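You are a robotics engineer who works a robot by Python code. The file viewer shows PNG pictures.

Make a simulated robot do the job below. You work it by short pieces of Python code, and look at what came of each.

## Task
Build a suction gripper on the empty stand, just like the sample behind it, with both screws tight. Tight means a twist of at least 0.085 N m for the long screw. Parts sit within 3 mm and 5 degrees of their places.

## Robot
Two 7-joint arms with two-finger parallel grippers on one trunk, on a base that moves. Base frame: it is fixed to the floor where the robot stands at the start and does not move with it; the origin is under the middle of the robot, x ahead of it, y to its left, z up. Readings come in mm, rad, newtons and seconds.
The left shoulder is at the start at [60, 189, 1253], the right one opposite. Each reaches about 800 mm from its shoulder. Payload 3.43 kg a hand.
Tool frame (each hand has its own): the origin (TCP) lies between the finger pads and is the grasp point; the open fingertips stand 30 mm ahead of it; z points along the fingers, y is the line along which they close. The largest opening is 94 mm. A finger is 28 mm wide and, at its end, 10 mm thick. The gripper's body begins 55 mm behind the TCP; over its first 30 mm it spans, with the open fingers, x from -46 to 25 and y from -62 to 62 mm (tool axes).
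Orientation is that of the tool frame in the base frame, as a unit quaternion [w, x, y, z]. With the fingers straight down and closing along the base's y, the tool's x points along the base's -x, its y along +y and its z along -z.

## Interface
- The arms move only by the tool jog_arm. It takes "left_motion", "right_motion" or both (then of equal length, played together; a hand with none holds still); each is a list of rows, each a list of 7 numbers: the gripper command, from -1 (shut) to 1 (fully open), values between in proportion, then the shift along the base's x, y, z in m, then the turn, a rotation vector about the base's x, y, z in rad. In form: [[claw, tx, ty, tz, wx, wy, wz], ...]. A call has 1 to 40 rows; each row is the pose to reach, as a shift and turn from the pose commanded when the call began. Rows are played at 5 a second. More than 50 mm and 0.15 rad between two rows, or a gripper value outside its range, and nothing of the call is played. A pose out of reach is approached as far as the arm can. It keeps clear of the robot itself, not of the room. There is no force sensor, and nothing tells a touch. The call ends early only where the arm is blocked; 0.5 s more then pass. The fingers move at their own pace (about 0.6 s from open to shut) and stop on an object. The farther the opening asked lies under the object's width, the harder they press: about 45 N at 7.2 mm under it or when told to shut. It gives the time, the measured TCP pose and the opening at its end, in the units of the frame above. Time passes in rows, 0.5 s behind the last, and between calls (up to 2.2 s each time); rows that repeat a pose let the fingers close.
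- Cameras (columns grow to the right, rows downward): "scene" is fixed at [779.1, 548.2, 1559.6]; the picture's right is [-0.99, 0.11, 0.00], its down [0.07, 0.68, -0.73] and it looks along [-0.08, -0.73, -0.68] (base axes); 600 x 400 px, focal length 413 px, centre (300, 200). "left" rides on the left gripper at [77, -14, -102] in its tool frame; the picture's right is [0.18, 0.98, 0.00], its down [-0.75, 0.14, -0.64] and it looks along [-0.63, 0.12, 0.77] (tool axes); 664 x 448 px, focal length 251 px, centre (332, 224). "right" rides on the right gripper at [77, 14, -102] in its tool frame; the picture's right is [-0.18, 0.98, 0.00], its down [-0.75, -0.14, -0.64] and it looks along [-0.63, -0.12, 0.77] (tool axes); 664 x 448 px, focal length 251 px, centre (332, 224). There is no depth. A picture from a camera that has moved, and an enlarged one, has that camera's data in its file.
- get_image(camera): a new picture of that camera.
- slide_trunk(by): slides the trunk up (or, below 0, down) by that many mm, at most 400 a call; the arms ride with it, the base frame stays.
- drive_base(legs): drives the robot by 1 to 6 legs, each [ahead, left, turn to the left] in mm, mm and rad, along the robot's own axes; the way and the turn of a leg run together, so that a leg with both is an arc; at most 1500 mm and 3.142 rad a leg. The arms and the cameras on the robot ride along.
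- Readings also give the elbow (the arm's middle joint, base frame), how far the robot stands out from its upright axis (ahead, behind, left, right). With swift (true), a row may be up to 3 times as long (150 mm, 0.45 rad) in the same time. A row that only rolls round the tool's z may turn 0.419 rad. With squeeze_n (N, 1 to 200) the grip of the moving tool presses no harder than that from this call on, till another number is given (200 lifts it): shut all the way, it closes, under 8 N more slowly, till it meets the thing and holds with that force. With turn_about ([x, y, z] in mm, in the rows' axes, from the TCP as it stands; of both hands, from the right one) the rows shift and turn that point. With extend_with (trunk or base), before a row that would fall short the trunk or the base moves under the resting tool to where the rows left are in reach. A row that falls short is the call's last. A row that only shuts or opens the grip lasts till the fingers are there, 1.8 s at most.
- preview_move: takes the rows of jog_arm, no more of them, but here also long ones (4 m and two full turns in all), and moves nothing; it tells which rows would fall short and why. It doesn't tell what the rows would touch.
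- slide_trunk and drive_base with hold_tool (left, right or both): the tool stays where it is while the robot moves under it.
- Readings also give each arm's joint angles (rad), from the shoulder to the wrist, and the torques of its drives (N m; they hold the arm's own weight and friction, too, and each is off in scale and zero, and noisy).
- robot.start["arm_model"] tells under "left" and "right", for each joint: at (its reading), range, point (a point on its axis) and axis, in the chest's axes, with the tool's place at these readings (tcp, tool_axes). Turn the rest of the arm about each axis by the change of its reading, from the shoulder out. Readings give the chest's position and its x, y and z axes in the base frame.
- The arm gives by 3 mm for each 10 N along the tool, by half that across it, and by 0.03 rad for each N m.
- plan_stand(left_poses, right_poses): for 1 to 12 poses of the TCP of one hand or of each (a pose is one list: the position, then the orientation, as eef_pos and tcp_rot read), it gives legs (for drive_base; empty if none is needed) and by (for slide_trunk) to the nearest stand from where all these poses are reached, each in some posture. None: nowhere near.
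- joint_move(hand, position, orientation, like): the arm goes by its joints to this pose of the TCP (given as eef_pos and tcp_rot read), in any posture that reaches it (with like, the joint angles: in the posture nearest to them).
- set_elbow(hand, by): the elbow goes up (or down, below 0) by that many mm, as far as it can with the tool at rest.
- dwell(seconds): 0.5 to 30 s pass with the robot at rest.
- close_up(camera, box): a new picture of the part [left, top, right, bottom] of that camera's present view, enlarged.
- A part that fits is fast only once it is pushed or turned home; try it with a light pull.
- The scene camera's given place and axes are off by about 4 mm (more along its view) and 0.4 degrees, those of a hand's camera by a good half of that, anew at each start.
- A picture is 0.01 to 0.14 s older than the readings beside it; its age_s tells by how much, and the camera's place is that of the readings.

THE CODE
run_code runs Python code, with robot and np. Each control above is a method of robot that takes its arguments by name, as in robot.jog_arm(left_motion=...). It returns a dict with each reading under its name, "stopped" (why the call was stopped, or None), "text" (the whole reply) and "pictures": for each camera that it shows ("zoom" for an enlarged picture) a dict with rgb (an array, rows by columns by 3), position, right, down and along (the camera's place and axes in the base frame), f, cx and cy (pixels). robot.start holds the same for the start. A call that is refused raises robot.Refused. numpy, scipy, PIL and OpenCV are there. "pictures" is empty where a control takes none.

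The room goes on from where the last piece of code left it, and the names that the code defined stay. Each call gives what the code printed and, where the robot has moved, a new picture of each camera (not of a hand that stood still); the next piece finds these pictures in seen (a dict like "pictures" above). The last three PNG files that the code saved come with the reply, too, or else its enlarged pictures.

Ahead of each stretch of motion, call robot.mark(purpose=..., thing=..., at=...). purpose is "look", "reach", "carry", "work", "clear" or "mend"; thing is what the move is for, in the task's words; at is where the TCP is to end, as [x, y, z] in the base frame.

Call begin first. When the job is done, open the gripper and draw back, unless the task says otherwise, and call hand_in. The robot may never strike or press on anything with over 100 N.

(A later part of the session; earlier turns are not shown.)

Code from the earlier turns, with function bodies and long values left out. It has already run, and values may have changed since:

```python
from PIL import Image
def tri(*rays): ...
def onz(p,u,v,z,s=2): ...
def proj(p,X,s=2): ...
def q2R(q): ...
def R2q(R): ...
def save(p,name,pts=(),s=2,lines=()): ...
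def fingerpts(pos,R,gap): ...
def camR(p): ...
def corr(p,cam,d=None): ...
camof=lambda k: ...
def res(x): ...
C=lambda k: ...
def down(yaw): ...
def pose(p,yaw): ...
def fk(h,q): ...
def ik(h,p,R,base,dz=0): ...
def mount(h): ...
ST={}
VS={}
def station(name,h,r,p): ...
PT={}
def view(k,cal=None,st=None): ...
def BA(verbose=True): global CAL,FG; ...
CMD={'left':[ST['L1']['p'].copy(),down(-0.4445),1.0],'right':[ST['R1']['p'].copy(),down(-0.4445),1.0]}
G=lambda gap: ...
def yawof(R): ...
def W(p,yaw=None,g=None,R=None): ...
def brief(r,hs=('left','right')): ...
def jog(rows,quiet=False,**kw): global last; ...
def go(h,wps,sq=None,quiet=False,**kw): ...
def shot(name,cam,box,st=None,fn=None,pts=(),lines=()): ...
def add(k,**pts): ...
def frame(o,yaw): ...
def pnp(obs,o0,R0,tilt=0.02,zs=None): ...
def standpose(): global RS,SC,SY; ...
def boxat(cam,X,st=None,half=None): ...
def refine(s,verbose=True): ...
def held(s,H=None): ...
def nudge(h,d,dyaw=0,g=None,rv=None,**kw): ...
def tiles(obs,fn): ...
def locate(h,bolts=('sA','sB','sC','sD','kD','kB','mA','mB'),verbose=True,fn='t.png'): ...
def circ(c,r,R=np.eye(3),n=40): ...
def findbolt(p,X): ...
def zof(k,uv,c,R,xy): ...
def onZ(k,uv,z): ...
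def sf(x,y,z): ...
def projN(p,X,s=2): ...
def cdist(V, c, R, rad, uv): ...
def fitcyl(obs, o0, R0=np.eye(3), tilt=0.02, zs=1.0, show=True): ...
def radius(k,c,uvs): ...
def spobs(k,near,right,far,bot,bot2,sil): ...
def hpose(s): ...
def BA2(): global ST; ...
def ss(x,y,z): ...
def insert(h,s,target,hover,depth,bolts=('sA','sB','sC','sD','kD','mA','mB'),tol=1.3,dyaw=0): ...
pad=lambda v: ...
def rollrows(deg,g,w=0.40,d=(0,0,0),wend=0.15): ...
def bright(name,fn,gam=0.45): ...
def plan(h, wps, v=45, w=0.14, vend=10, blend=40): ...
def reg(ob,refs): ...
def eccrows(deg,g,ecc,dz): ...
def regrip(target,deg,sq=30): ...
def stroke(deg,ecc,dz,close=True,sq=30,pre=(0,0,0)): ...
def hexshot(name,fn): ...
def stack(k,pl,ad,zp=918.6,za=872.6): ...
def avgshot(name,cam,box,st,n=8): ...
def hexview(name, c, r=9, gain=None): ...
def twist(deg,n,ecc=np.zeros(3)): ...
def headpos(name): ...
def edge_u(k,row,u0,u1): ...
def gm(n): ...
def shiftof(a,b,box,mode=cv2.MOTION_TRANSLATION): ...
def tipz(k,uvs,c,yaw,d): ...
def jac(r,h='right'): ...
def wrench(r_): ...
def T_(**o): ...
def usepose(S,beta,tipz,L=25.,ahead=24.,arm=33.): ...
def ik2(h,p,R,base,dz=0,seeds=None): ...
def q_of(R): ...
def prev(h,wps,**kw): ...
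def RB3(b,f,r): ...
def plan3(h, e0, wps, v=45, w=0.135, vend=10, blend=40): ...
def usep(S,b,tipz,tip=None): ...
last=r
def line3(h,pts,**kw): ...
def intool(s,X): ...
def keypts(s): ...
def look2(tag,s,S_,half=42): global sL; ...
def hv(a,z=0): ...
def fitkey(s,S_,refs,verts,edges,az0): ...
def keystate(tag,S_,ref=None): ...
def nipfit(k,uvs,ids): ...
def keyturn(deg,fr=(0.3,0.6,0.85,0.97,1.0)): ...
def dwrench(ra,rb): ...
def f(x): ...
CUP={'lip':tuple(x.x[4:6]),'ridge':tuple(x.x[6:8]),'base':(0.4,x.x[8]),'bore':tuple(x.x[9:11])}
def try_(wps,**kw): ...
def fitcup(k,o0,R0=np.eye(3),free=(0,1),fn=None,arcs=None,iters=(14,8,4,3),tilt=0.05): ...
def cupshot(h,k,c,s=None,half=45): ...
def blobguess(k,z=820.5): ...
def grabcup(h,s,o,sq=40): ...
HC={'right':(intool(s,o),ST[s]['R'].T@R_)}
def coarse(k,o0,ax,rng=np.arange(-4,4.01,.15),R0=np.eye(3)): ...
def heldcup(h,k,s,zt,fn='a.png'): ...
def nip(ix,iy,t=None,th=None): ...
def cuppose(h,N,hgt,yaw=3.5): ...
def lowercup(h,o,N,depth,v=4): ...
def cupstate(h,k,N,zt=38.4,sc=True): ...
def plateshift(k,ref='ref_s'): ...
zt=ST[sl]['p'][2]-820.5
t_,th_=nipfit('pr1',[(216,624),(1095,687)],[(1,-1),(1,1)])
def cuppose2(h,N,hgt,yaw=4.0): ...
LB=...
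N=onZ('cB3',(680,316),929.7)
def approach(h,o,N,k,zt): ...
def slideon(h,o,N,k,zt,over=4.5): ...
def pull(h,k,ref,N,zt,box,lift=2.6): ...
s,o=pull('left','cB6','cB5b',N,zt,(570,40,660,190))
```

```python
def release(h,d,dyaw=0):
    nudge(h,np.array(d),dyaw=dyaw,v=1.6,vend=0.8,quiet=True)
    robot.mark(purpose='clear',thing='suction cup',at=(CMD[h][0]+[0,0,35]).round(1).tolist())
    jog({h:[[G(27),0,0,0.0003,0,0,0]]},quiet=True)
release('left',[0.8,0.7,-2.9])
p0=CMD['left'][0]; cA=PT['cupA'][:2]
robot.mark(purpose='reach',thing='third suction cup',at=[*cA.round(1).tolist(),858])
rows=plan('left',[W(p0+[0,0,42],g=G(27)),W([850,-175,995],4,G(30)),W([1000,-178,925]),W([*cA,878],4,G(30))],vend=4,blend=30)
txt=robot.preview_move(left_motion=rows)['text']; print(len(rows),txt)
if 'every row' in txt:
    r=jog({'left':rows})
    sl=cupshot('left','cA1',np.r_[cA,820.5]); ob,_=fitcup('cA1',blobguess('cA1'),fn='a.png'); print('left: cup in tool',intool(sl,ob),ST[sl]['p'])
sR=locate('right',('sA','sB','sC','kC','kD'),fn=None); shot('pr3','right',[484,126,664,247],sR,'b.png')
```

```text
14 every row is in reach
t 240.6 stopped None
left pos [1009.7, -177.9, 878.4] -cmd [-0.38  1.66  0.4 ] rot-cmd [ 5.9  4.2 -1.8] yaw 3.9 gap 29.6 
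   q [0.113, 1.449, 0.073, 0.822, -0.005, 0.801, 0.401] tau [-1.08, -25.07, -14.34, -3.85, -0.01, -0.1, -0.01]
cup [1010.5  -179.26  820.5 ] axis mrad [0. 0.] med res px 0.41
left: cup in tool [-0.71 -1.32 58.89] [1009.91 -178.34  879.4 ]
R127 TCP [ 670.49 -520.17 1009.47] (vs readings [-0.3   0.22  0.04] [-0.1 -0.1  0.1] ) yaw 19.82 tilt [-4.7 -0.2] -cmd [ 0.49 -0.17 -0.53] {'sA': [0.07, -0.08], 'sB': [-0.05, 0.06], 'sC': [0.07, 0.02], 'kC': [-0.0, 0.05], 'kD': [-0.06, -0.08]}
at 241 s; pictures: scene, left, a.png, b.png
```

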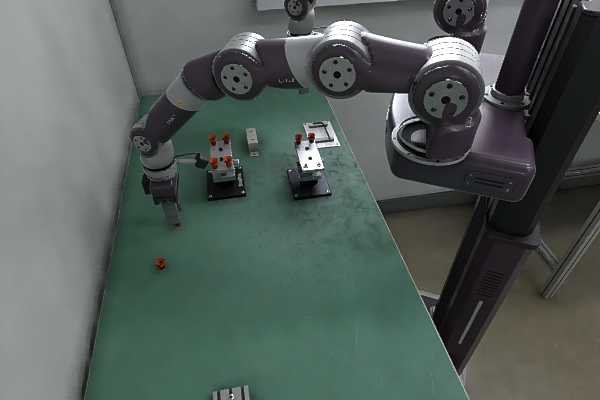

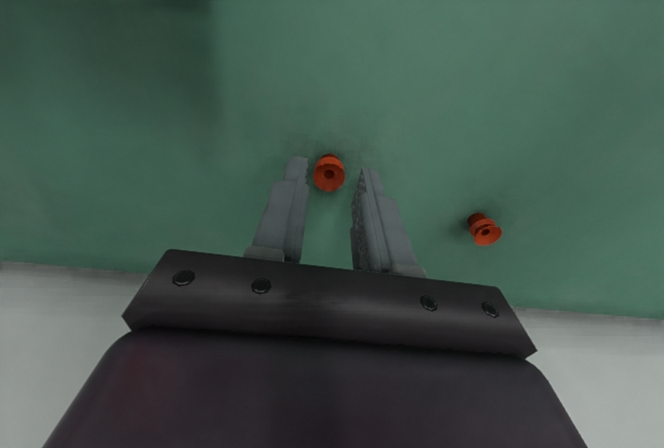

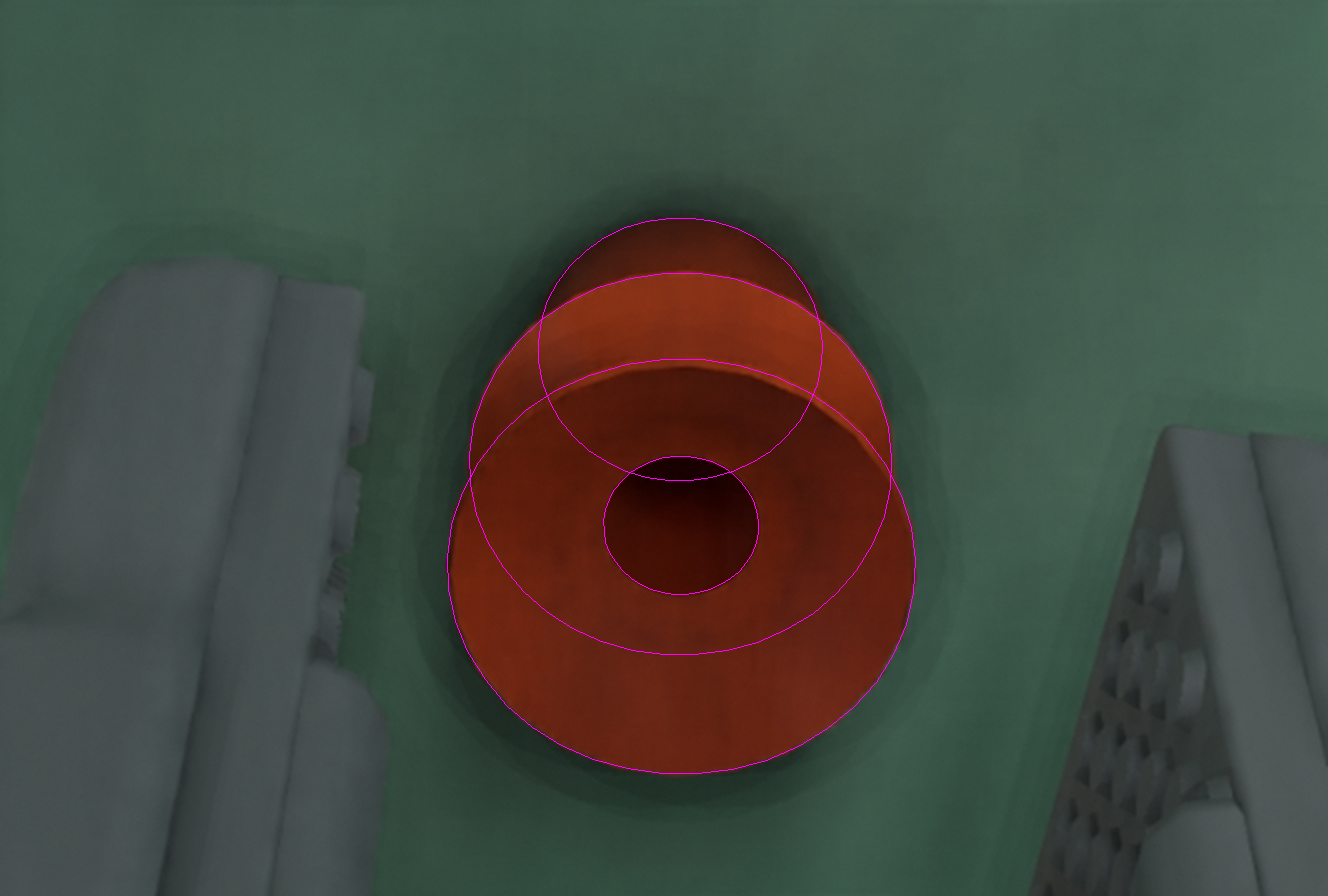

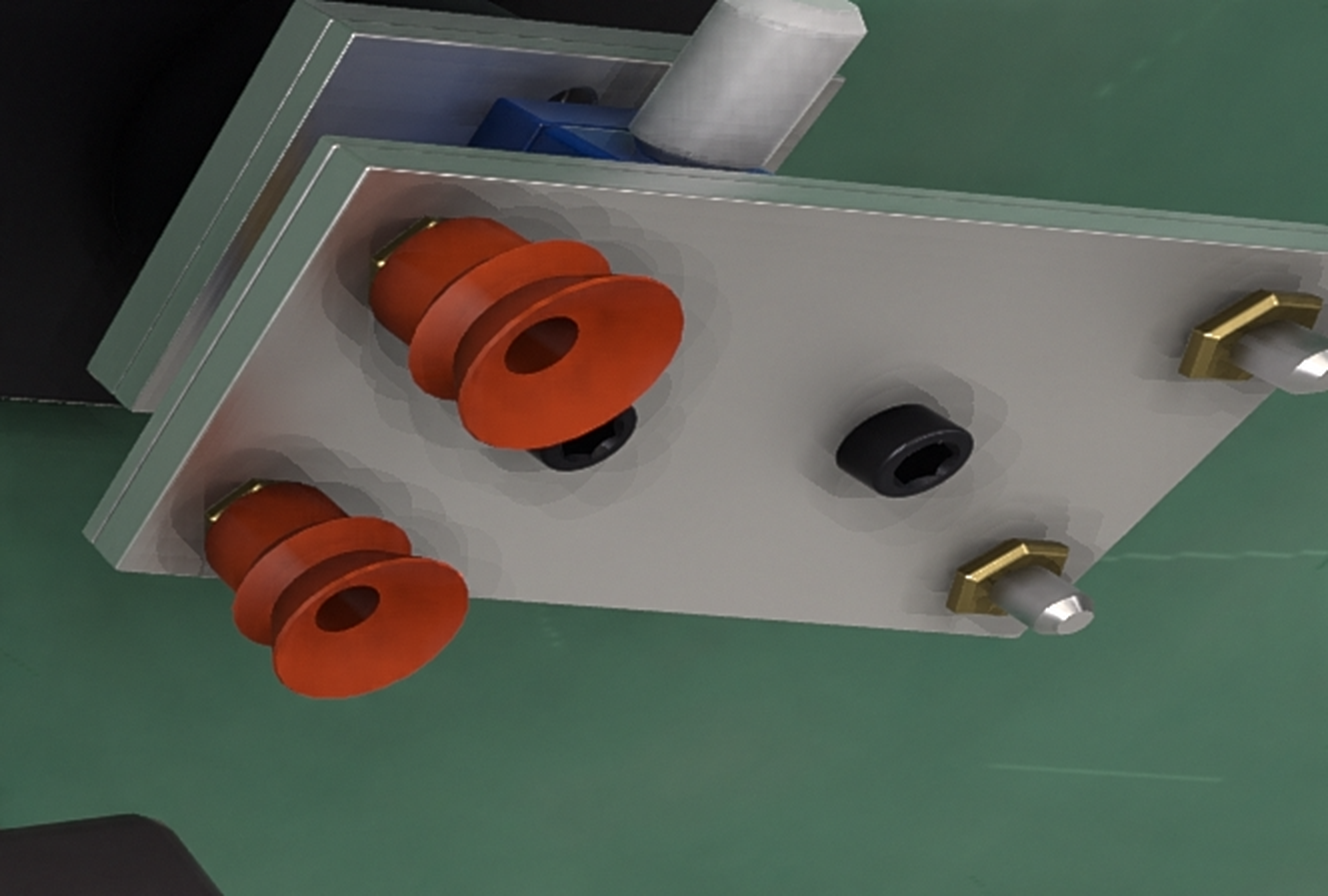

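```python
def grab2(h,k,target):
    go(h,[W(target,g=G(26))],v=8,vend=2.5,quiet=True)
    sl=cupshot(h,k,np.r_[target[:2],820.5]); S=ST[sl]; o0=coarse(k,np.r_[(S['p']+S['R']@[0,0,38])[:2],820.5],S['R'][:,0]); o0=coarse(k,o0,S['R'][:,1],np.arange(-2,2.01,.1))
    ob,_=fitcup(k,o0,iters=(6,4,3),arcs={'lip':[(150,205)],'ridge':[(-38,38)],'base':[(-40,40)],'bore':[(0,350)]}); it=intool(sl,ob); print('before closing: in tool',it)
    rows=[]
    d=S['R']@[0,it[1],0]/1000 if abs(it[1])>0.5 else np.zeros(3)
    if abs(it[1])>0.5: rows=[[G(24),*d.tolist(),0,0,0]]
    r=jog({h:rows+[[-1.0,*d.tolist(),0,0,0]]},squeeze_n=40)
    sl=cupshot(h,k+'g',ob); zt=(ST[sl]['p'][2]+CMD[h][0][2]+0.5)/2-820.5; o,R_=heldcup(h,k+'g',sl,zt); return zt
zt=grab2('left','cA2',np.array([1010.5,-179.4,857.7]))
print(zt); t_,th_=nipfit('pr3',[(1075,622),(120,570)],[(1,1),(26.75/17,-61.68/49.55)]) if False else (t_,th_)
N=onZ('pr3',(1075,622),929.7); print(N)
```

```text
cup [1010.87 -180.04  820.5 ] axis mrad [0. 0.] med res px 0.27
before closing: in tool [ 0.44 -0.54 38.4 ]
t 242.9 stopped None
left pos [1011.1, -179.2, 857.8] -cmd [0.56 0.74 0.1 ] rot-cmd [ 1.9  4.1 -3.8] yaw 3.78 gap 17.5 
   q [0.113, 1.536, 0.049, 0.742, 0.0, 0.817, 0.398] tau [-0.56, -25.75, -14.41, -4.03, -0.05, -0.02, 0.07]
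cup [1011.27 -179.63  820.57] axis mrad [ 1. -4.] med res px 0.29
in tool [ 0.11 -0.24 37.76] axis in tool [ 2. -3.]
37.76421686916922
[ 687.4  -245.72  929.7 ]
at 243 s; pictures: scene, left, a.png
```

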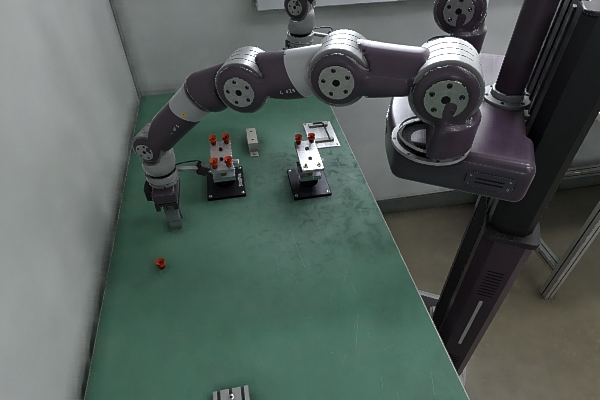

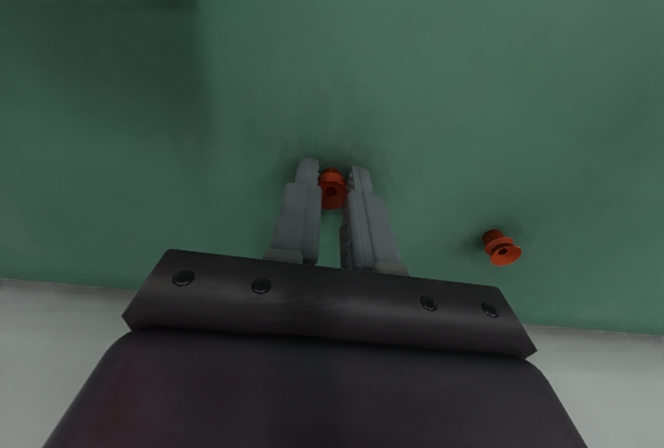

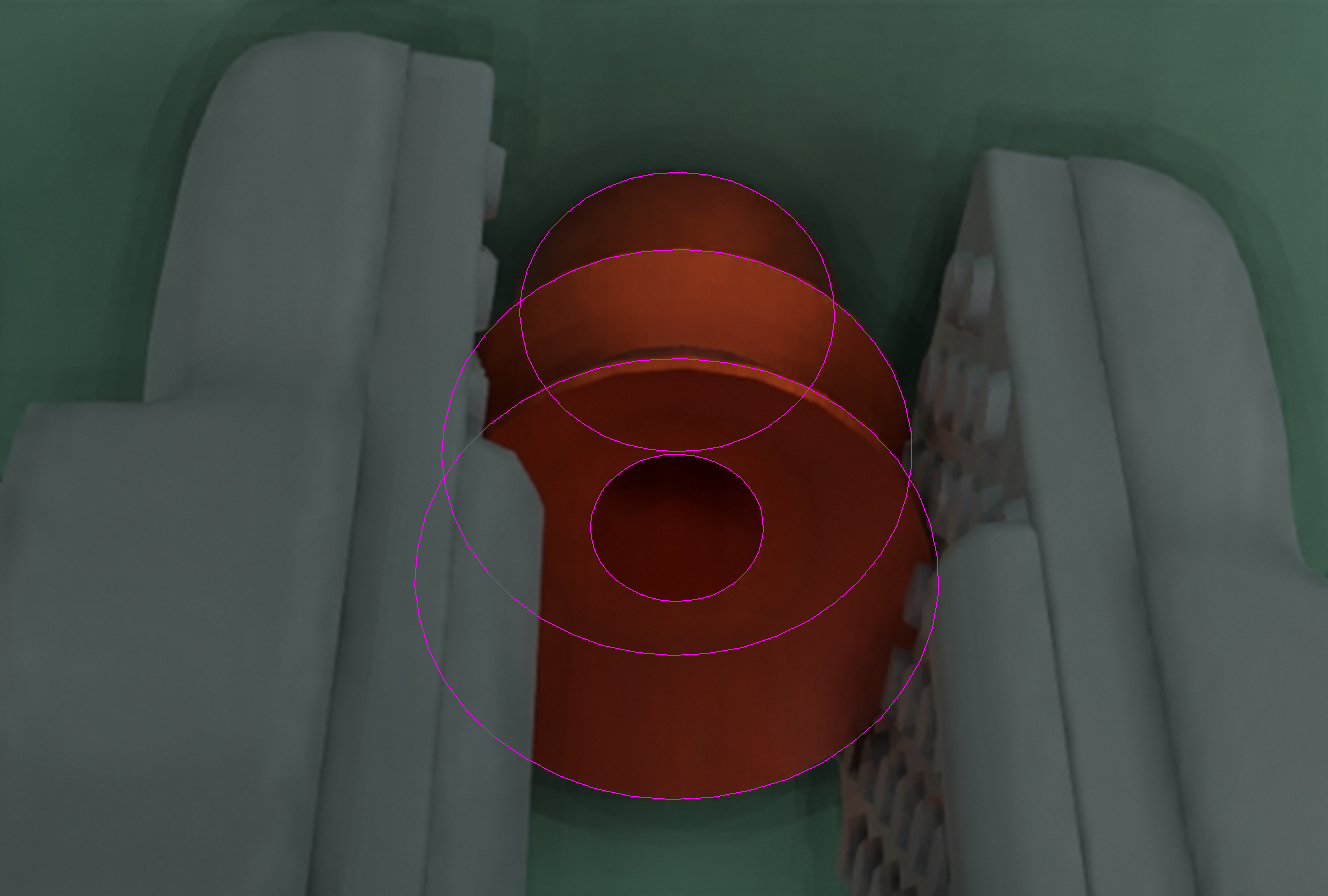

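```python
def carrycup(N,k,name,mid):
    pH,RH=cuppose2('left',N,15); p0=CMD['left'][0]
    rows=plan('left',[W(p0+[-5,0,65],g=-1),W(mid),W(pH+[22,10,16],R=RH),W(pH)],vend=3,blend=40)
    txt=robot.preview_move(left_motion=rows)['text']; print(len(rows),txt); assert 'every row' in txt
    robot.mark(purpose='carry',thing=name,at=(pH-[0,0,23]).round(1).tolist())
    r=jog({'left':rows})
    s=locate('left',LB,fn=None); cupshot('left',k,ST[s]['p']+ST[s]['R']@HC['left'][0]-[0,0,12],s,half=55)
    o,R_=heldcup('left',k,s,zt,fn=None); save(view(k),'a.png',pts=[N],lines=[circ(o+R_[:,2]*z,r_,R_) for z,r_ in CUP.values()]); return s,o
s,o=carrycup(N,'cA3','third suction cup',[860,-178,985])
```

```text
13 every row is in reach
t 245.8 stopped None
left pos [687.4, -245.5, 982.9] -cmd [-0.15 -0.13  0.44] rot-cmd [ 4.5  2.4 -3.8] yaw 3.78 gap 17.5 
   q [-0.469, 0.473, 0.552, 1.958, 0.009, 0.159, 0.972] tau [-0.27, -16.17, -10.58, -1.52, 0.05, 0.03, -0.06]
L130 TCP [ 687.73 -245.5   983.34] (vs readings [ 0.4  -0.19  0.12] [-0.1 -0.1  0.2] ) yaw 3.79 tilt [-2.7  2.1] -cmd [ 0.17 -0.13  0.88] {'sA': [-0.01, 0.02], 'sB': [0.0, -0.01]}
cup [ 687.53 -245.64  945.58] axis mrad [ 0. -6.] med res px 0.25
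in tool [ 0.11 -0.21 37.76] axis in tool [ 3. -4.]
at 246 s; pictures: scene, left, a.png
```

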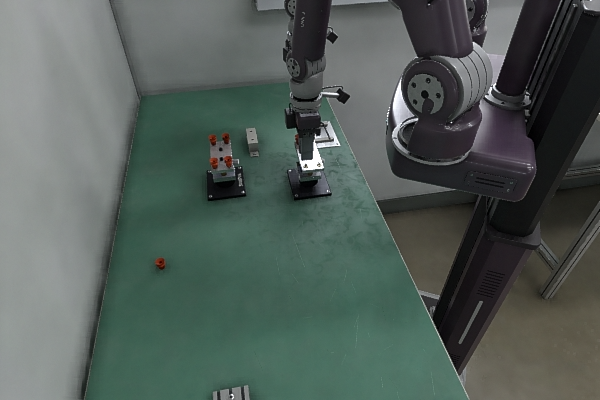

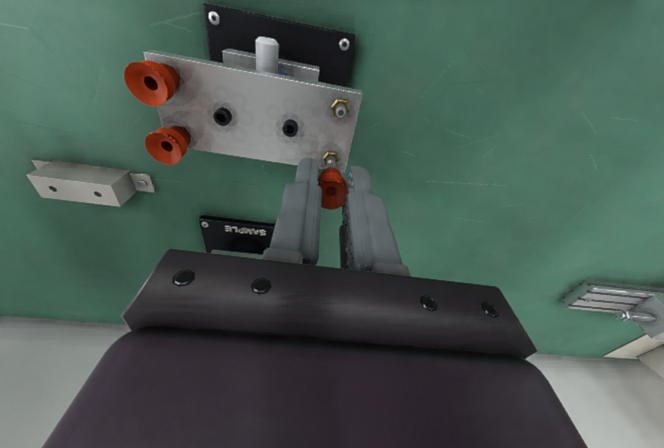

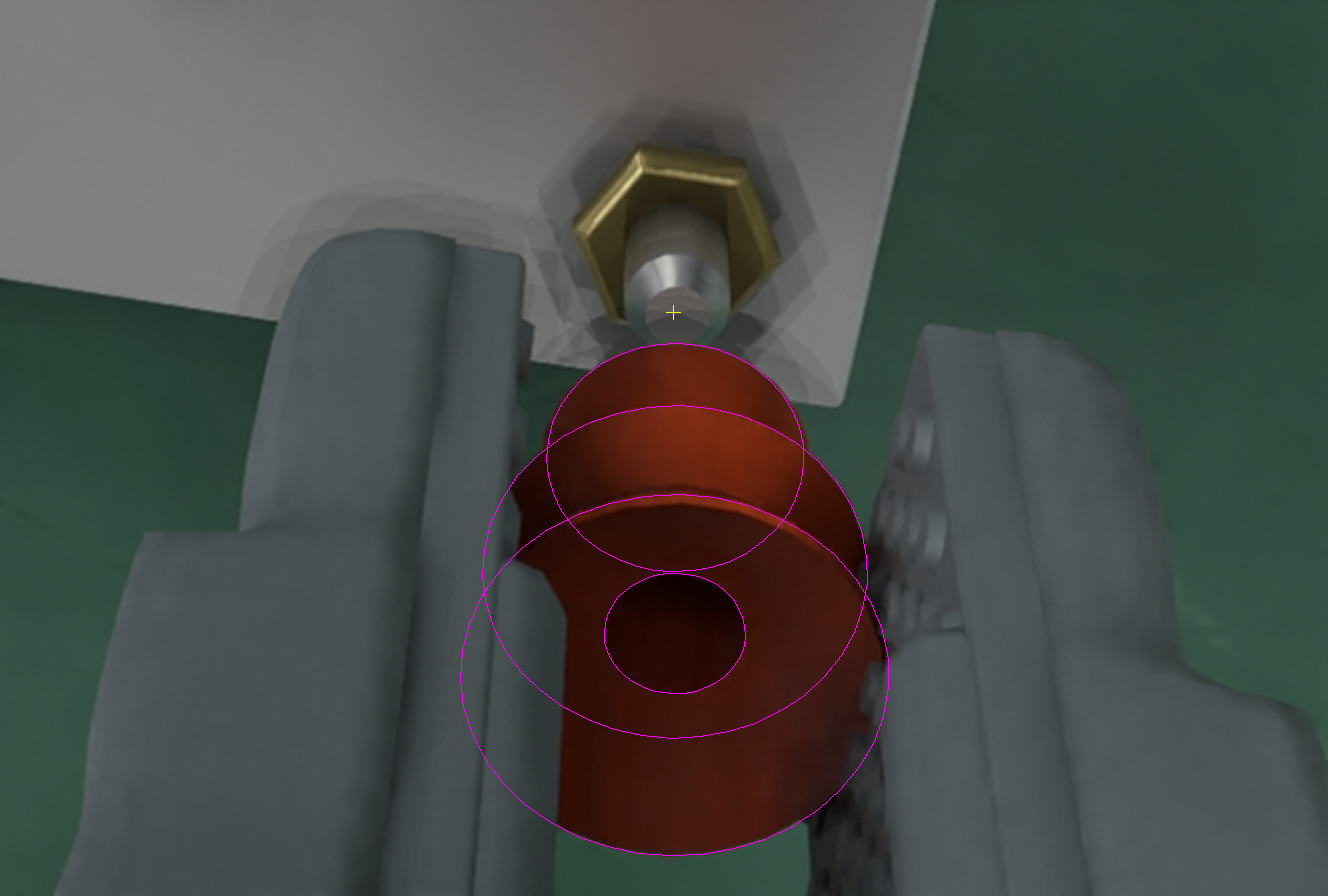

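```python
N=onZ('cA3',(677,316),929.7); print('nipple',N,'cup-nipple',o-N)
def plateshift(k,ref='ref_s'):
    try: print('scene shift px (2.9 px/mm): adapter',shiftof(ref,k,(230,290,380,325))[0])
    except Exception as e: print('no match')
shot('ref_s','scene',[270,128,350,195])
s,o=approach('left',o,N,'cA4',zt)
if np.linalg.norm((o-N)[:2])<1.5:
    robot.mark(purpose='work',thing='third suction cup',at=(CMD['left'][0]-[0,0,9]).round(1).tolist())
    s,o=slideon('left',o,N,'cA5',zt)
```

```text
nipple [ 687.53 -245.47  929.7 ] cup-nipple [-0.   -0.17 15.88]
cup [ 687.32 -246.08  931.06] axis mrad [ 1. -6.] med res px 0.26
in tool [ 0.13 -0.22 37.76] axis in tool [ 2. -4.]
TCP [ 687.54 -245.9   968.82] -cmd [-0.01 -0.7   0.74] cup-nipple [-0.21 -0.61  1.36] cup top 952.26 tau [-0.64, -15.69, -9.58, -1.08, -0.08, -0.1, -0.01]
cup [ 687.44 -245.77  925.71] axis mrad [ 2. 16.] med res px 0.26
in tool [ 0.15 -0.6  37.76] axis in tool [-0. 18.]
TCP [ 687.67 -245.23  963.47] -cmd [-0.1  -0.64  0.74] cup-nipple [-0.09 -0.3  -3.99] cup top 946.91 tau [-0.47, -15.89, -9.74, -1.29, -0.11, -0.1, 0.06]
cup [ 687.36 -244.7   922.21] axis mrad [-4.  5.] med res px 0.23
in tool [ 0.06 -0.36 37.76] axis in tool [4. 5.]
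TCP [ 687.43 -244.34  959.97] -cmd [-0.33  0.26  5.75] cup-nipple [-0.17  0.77 -7.49] cup top 943.41 tau [-1.26, -10.9, -7.04, -0.87, 0.42, -0.72, -0.41]
scene shift px (2.9 px/mm): adapter [-0.09  0.71]
at 250 s; pictures: scene, left, a.png, b.png
```

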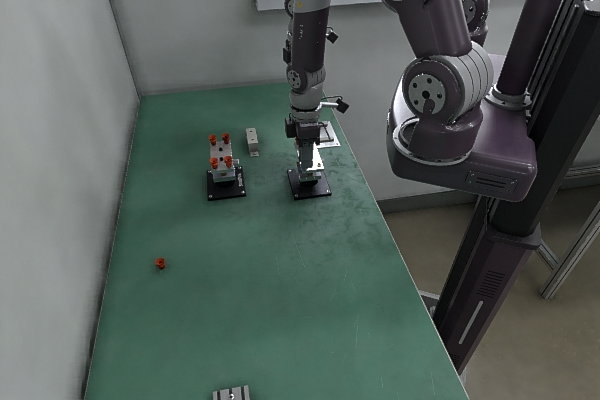

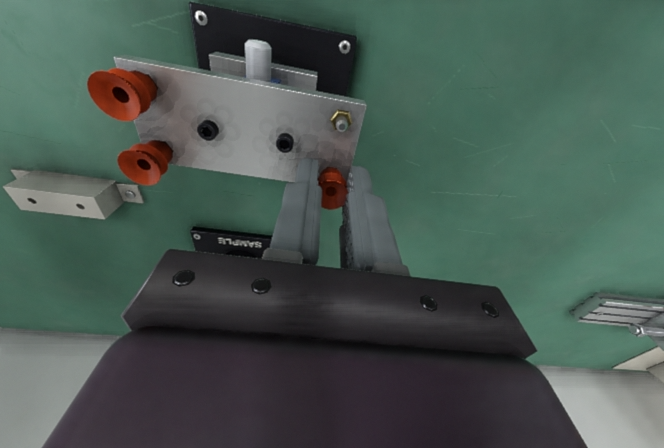

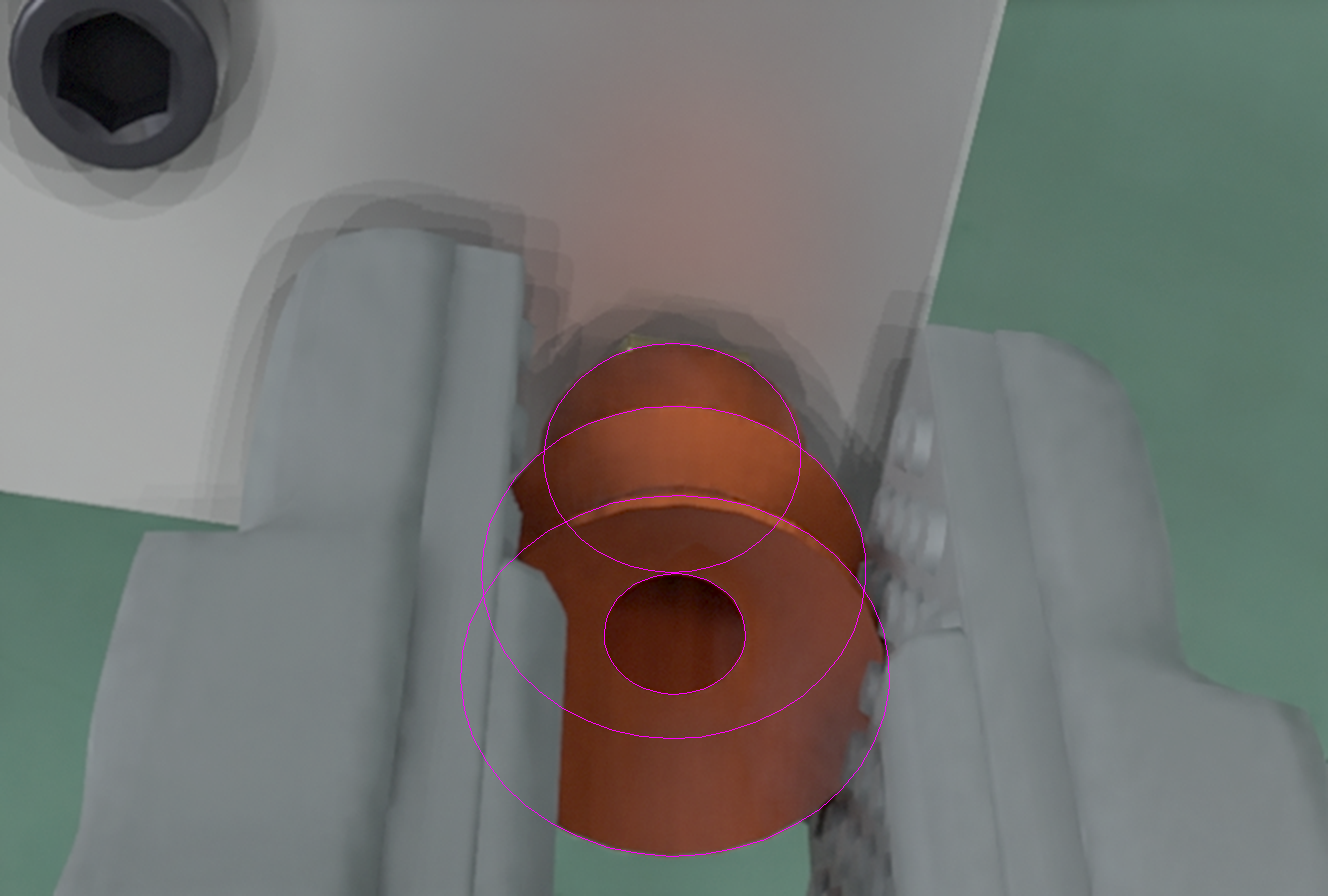

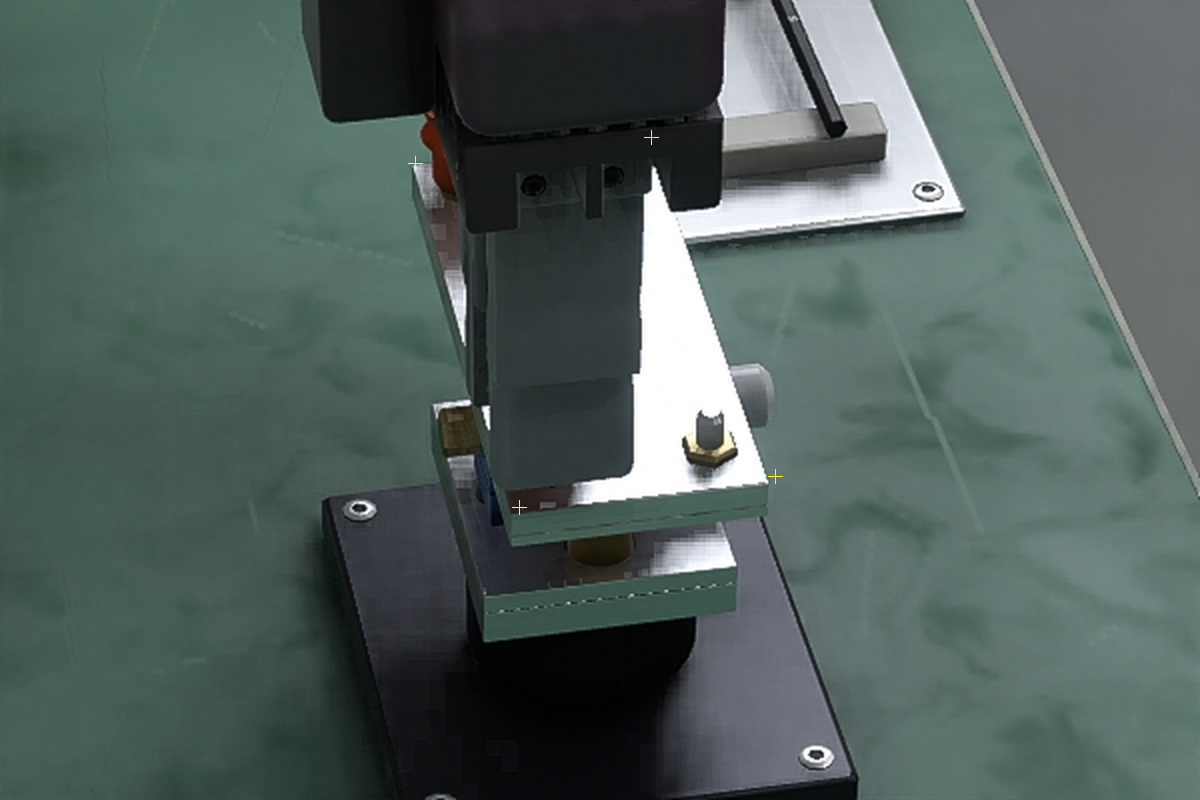

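```python
s,o=pull('left','cA6','cA5b',N,zt,(5,5,130,110))
```

```text
cup [ 687.16 -245.21  923.35] axis mrad [-6.  3.] med res px 0.27
in tool [ 0.   -0.47 37.76] axis in tool [7. 9.]
TCP [ 687.2  -244.98  961.12] -cmd [-0.56 -0.39 -1.45] cup-nipple [-0.38  0.26 -6.35] cup top 944.55 tau [-0.11, -18.43, -11.44, -1.34, -0.01, -0.08, -0.06]
scene shift px (2.9 px/mm): adapter [ 0.36 -1.72]
hand rose 1.15
box offsets 0.0 0.0 plate shift in hand picture px (array([-0.49, -0.14], dtype=float32), 0.9997)
at 251 s; pictures: scene, b.png, a.png
```

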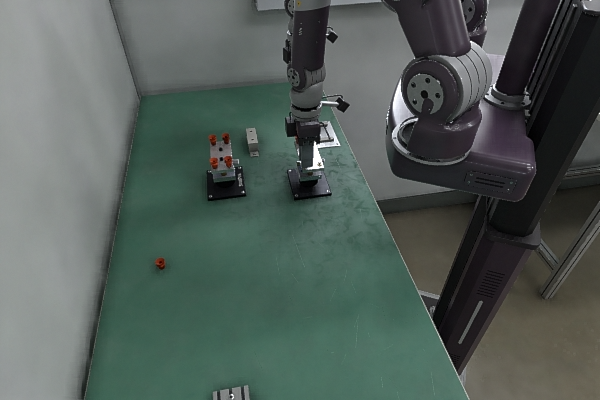

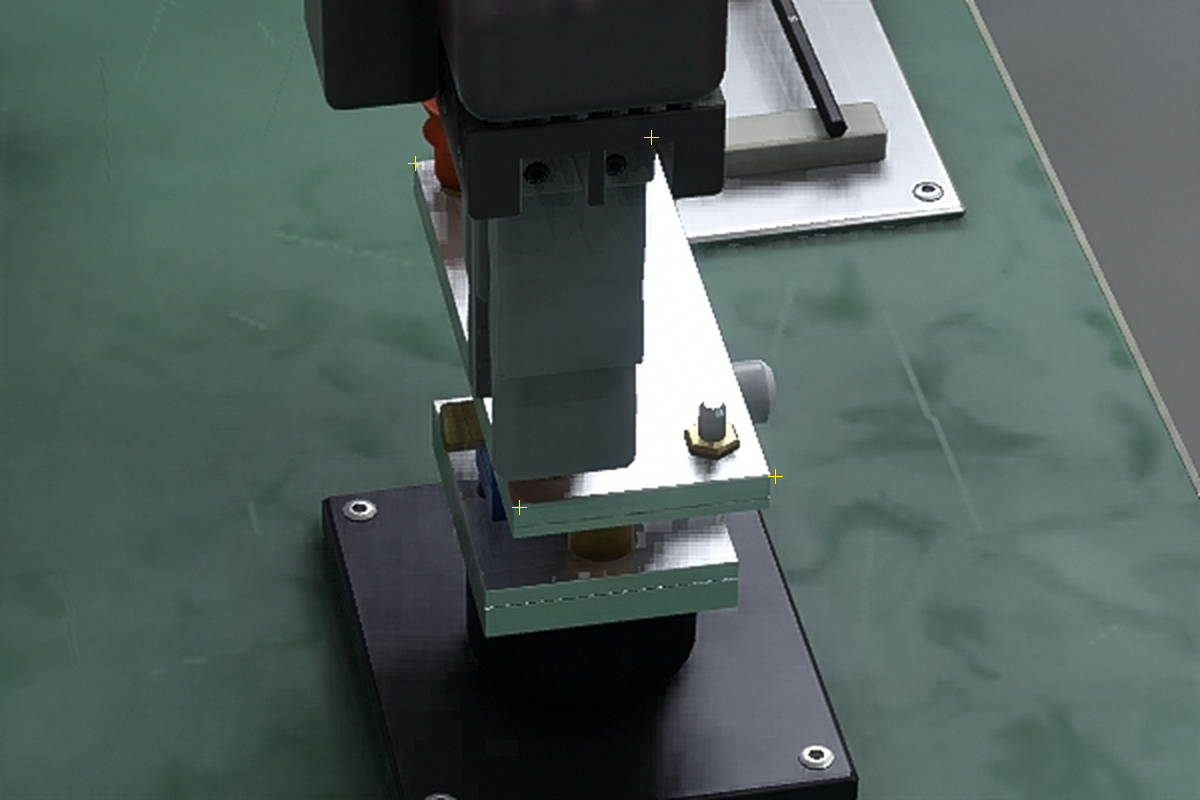

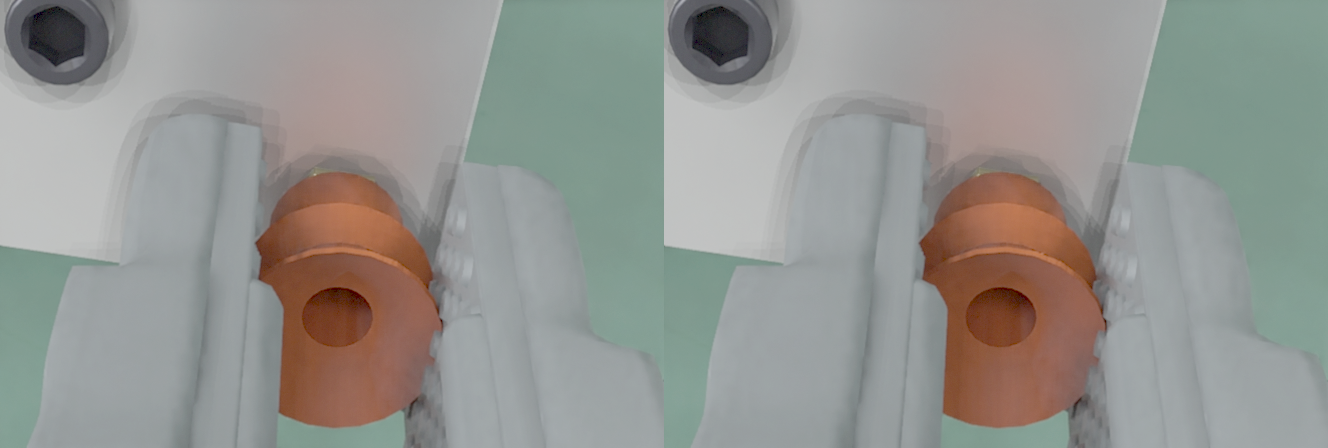

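```python
release('left',[-0.3,-0.4,-3.0],dyaw=0.3)
p0=CMD['left'][0]; cC=PT['cupC'][:2]
robot.mark(purpose='reach',thing='fourth suction cup',at=[*cC.round(1).tolist(),858])
rows=plan('left',[W(p0+[0,0,38],g=G(27)),W([850,-130,975],4,G(30)),W([1020,-55,915]),W([*cC,878],4,G(30))],vend=3,blend=30)
txt=robot.preview_move(left_motion=rows)['text']; print(len(rows),txt)
if 'every row' in txt:
    r=jog({'left':rows})
    sl=cupshot('left','cC1',np.r_[cC,820.5]); ob,_=fitcup('cC1',blobguess('cC1'),fn='a.png'); print('left: cup in tool',intool(sl,ob),ST[sl]['p'])
sR=locate('right',('sA','sB','sC','kC','kD'),fn=None); shot('pr4','right',[484,126,664,247],sR,'b.png'); shot('pr4s','scene',[270,122,350,195],None,'c.png')
```

```text
14 every row is in reach
t 256.7 stopped None
left pos [1030.6, -49.2, 877.0] -cmd [ 0.5   1.25 -1.  ] rot-cmd [ 1.9  2.1 -3.8] yaw 3.78 gap 29.8 
   q [0.358, 1.398, 0.14, 0.84, -0.002, 0.764, 0.155] tau [-0.81, -25.82, -13.84, -3.59, -0.03, -0.08, 0.01]
cup [1030.34  -50.22  820.5 ] axis mrad [0. 0.] med res px 0.74
left: cup in tool [-0.08 -0.57 57.11] [1030.32  -49.74  877.61]
R136 TCP [ 670.75 -519.86 1009.5 ] (vs readings [-0.35  0.33 -0.18] [-0.1  0.   0.2] ) yaw 19.82 tilt [-5.2 -0.3] -cmd [ 0.75  0.14 -0.5 ] {'sA': [0.07, -0.1], 'sB': [-0.05, 0.09], 'sC': [0.07, -0.02], 'kC': [0.0, 0.07], 'kD': [-0.07, -0.07]}
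at 257 s; pictures: scene, left, a.png, b.png, c.png
```

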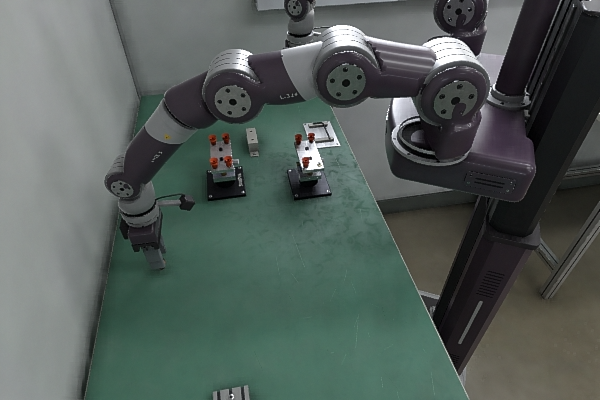

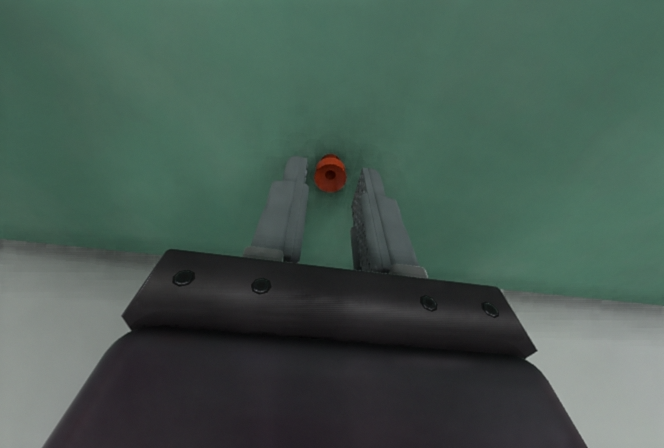

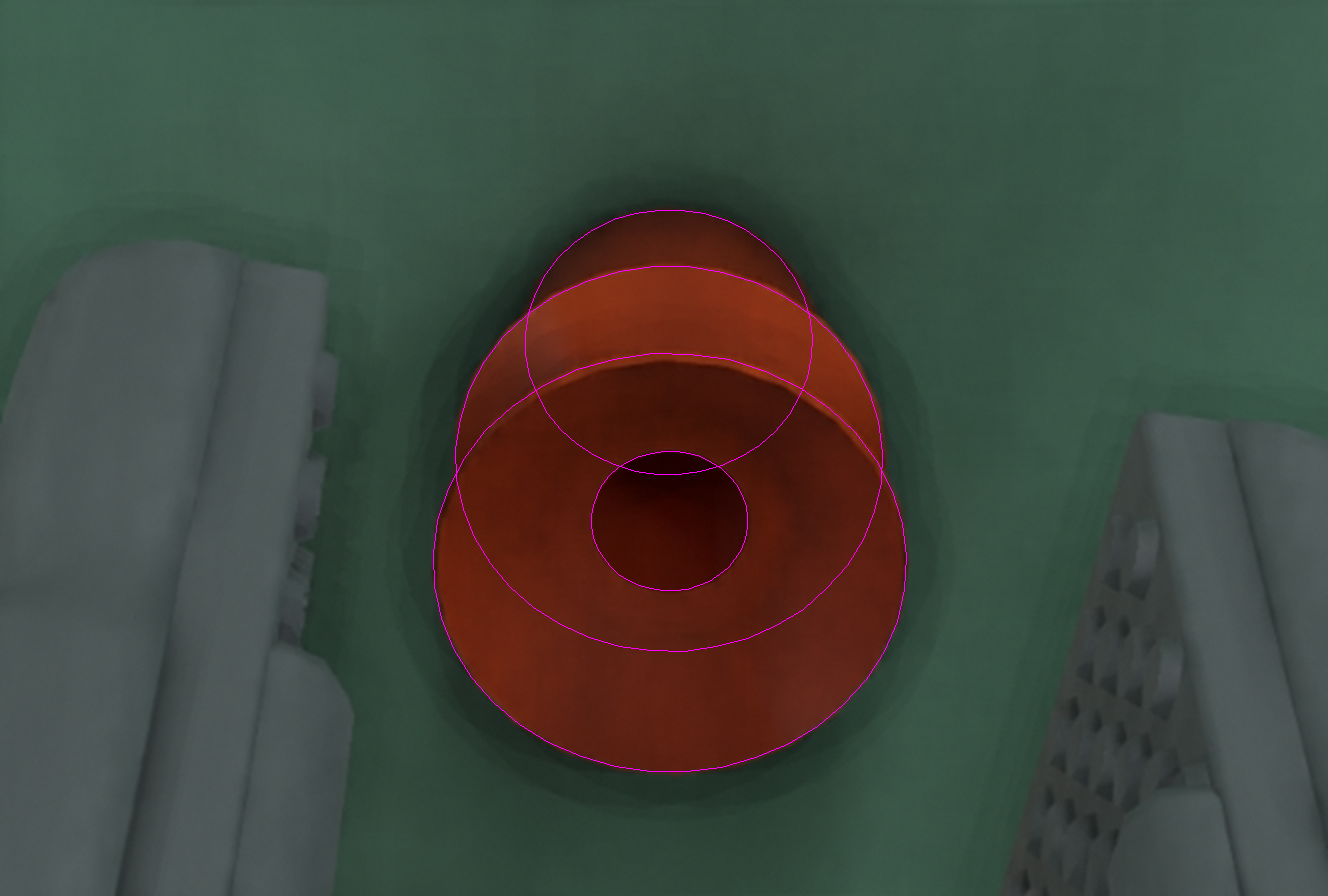

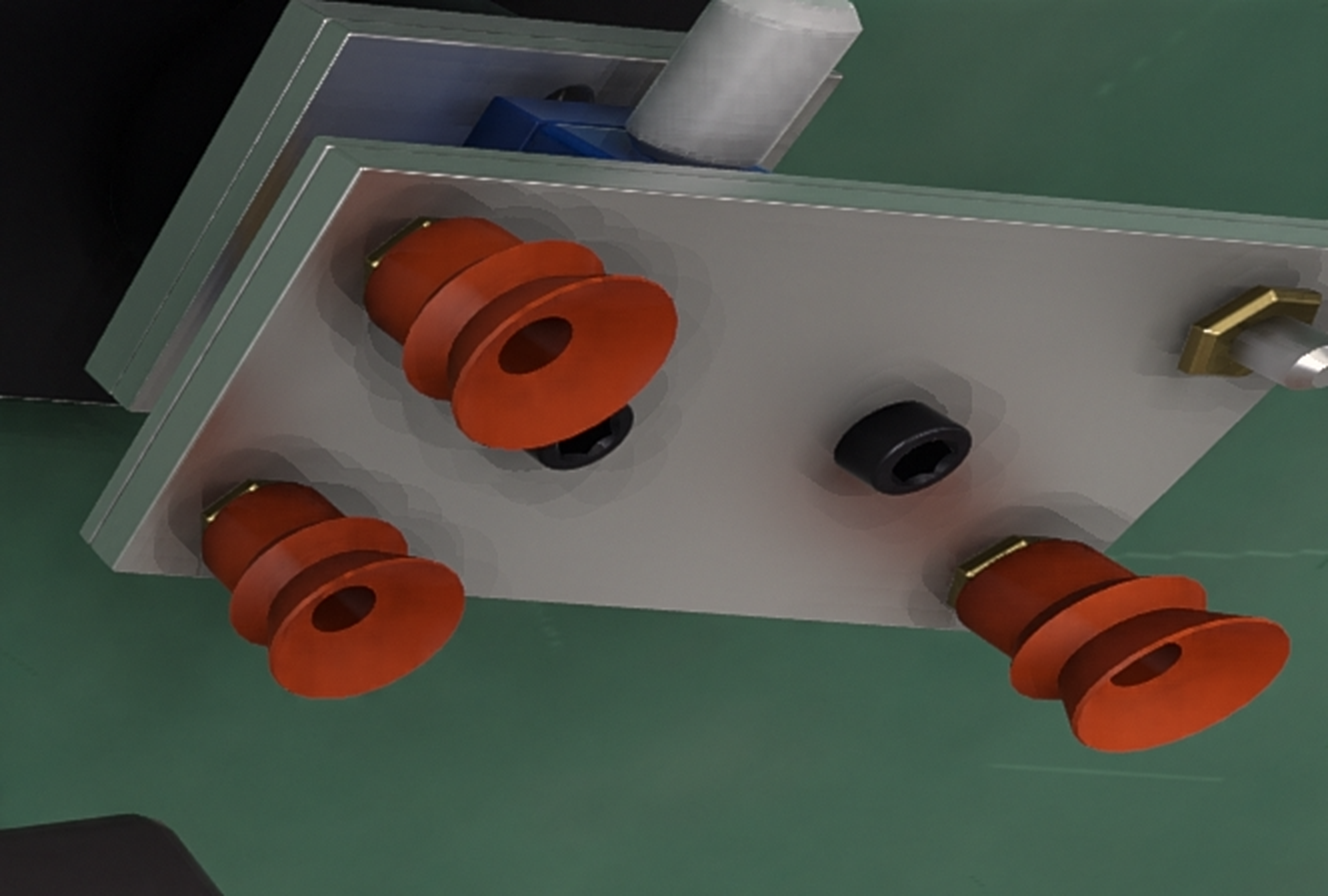

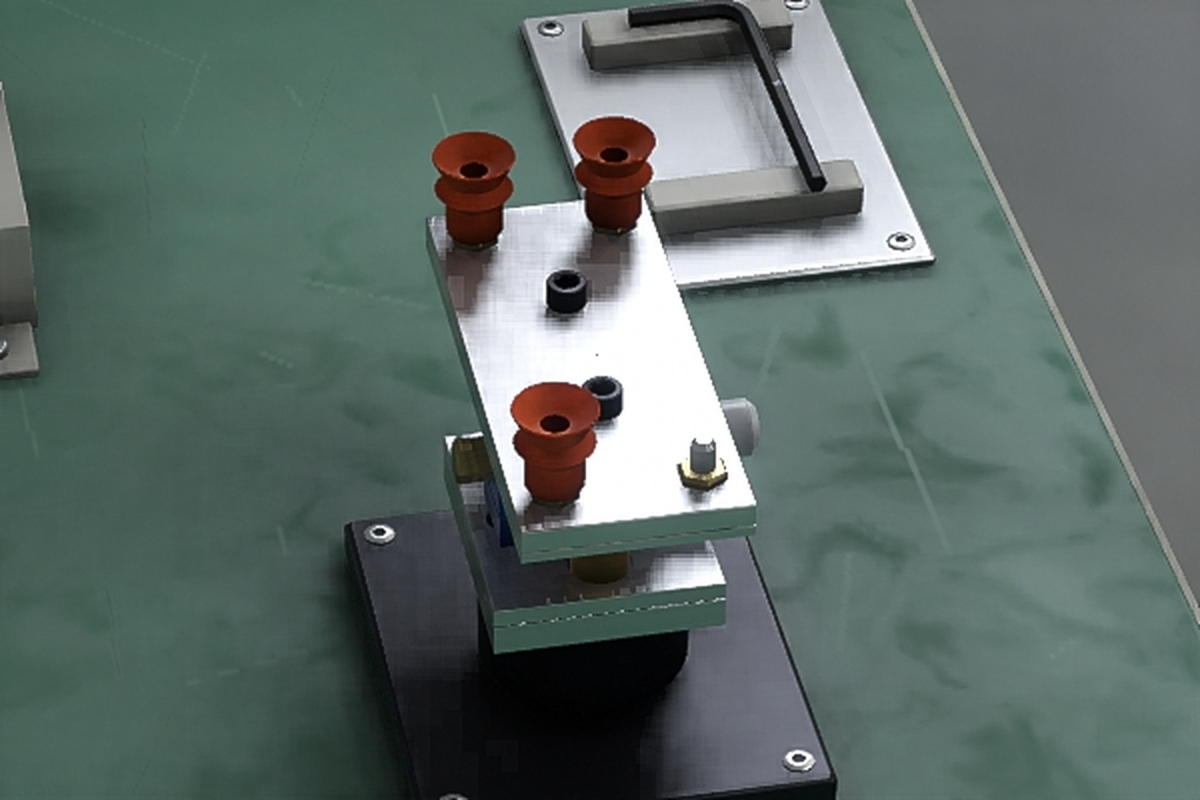

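```python
zt=grab2('left','cC2',np.array([1030.3,-50.6,857.9]))
N=ss(-17.3,49.9,929.7)
assert abs(last['left_finger_gap']-17.5)<1 and np.abs(HC['left'][1][:2,2]).max()<0.1
pH,RH=cuppose2('left',N,15); p0=CMD['left'][0]
rows=plan('left',[W(p0+[-5,0,60],g=-1),W([850,-125,985]),W(pH+[12,20,18],R=RH),W(pH)],vend=3,blend=40)
txt=robot.preview_move(left_motion=rows)['text']; print(len(rows),txt); assert 'every row' in txt
print(np.round([p0+1000*np.array(x[1:4]) for x in rows[-7:]]))
robot.mark(purpose='carry',thing='fourth suction cup',at=(pH-[0,0,23]).round(1).tolist())
r=jog({'left':rows})
s=locate('left',LB,fn=None); cupshot('left','cC3',ST[s]['p']+ST[s]['R']@HC['left'][0]-[0,0,12],s,half=55)
o,R_=heldcup('left','cC3',s,zt,fn=None); save(view('cC3'),'a.png',pts=[N],lines=[circ(o+R_[:,2]*z,r_,R_) for z,r_ in CUP.values()])
```

```text
cup [1029.83  -51.27  820.5 ] axis mrad [0. 0.] med res px 0.8
before closing: in tool [ 0.1   0.35 37.04]
t 259.4 stopped None
left pos [1029.9, -51.1, 856.7] -cmd [-0.4 -0.5 -1.2] rot-cmd [ 1.9  2.1 -5.8] yaw 3.67 gap 17.9 
   q [0.358, 1.463, 0.127, 0.789, 0.0, 0.763, 0.154] tau [-0.26, -25.2, -13.71, -3.62, 0.05, -0.23, 0.01]
cup [1030.74  -52.6   819.93] axis mrad [-5. 68.] med res px 0.24
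in tool [-0.7  -1.65 37.33] axis in tool [ 2. 69.]
15 every row is in reach
[[ 777. -166.  991.]
 [ 741. -186.  994.]
 [ 705. -206.  997.]
 [ 676. -224.  998.]
 [ 659. -239.  992.]
 [ 653. -247.  984.]
 [ 652. -249.  982.]]
t 263.5 stopped None
left pos [651.7, -249.5, 982.8] -cmd [-0.28 -0.13  0.74] rot-cmd [ 0.9 -2.   0.2] yaw 4.01 gap 17.5 
   q [-0.6, 0.408, 0.663, 1.902, -0.133, 0.23, 1.244] tau [-0.49, -14.68, -9.8, -1.08, -0.1, 0.07, 0.03]
L139 TCP [ 651.03 -249.91  982.12] (vs readings [-0.26 -0.   -0.08] [ 0.1  0.1 -0.7] ) yaw 3.99 tilt [-4.9 69.5] -cmd [-0.94 -0.54  0.06] {'sA': [0.02, 0.0], 'sB': [-0.02, 0.05], 'kD': [0.0, -0.04]}
cup [ 651.65 -248.81  944.87] axis mrad [-3. -5.] med res px 0.25
in tool [-0.69 -1.54 37.23] axis in tool [ 4. 65.]
at 264 s; pictures: scene, left, a.png
```

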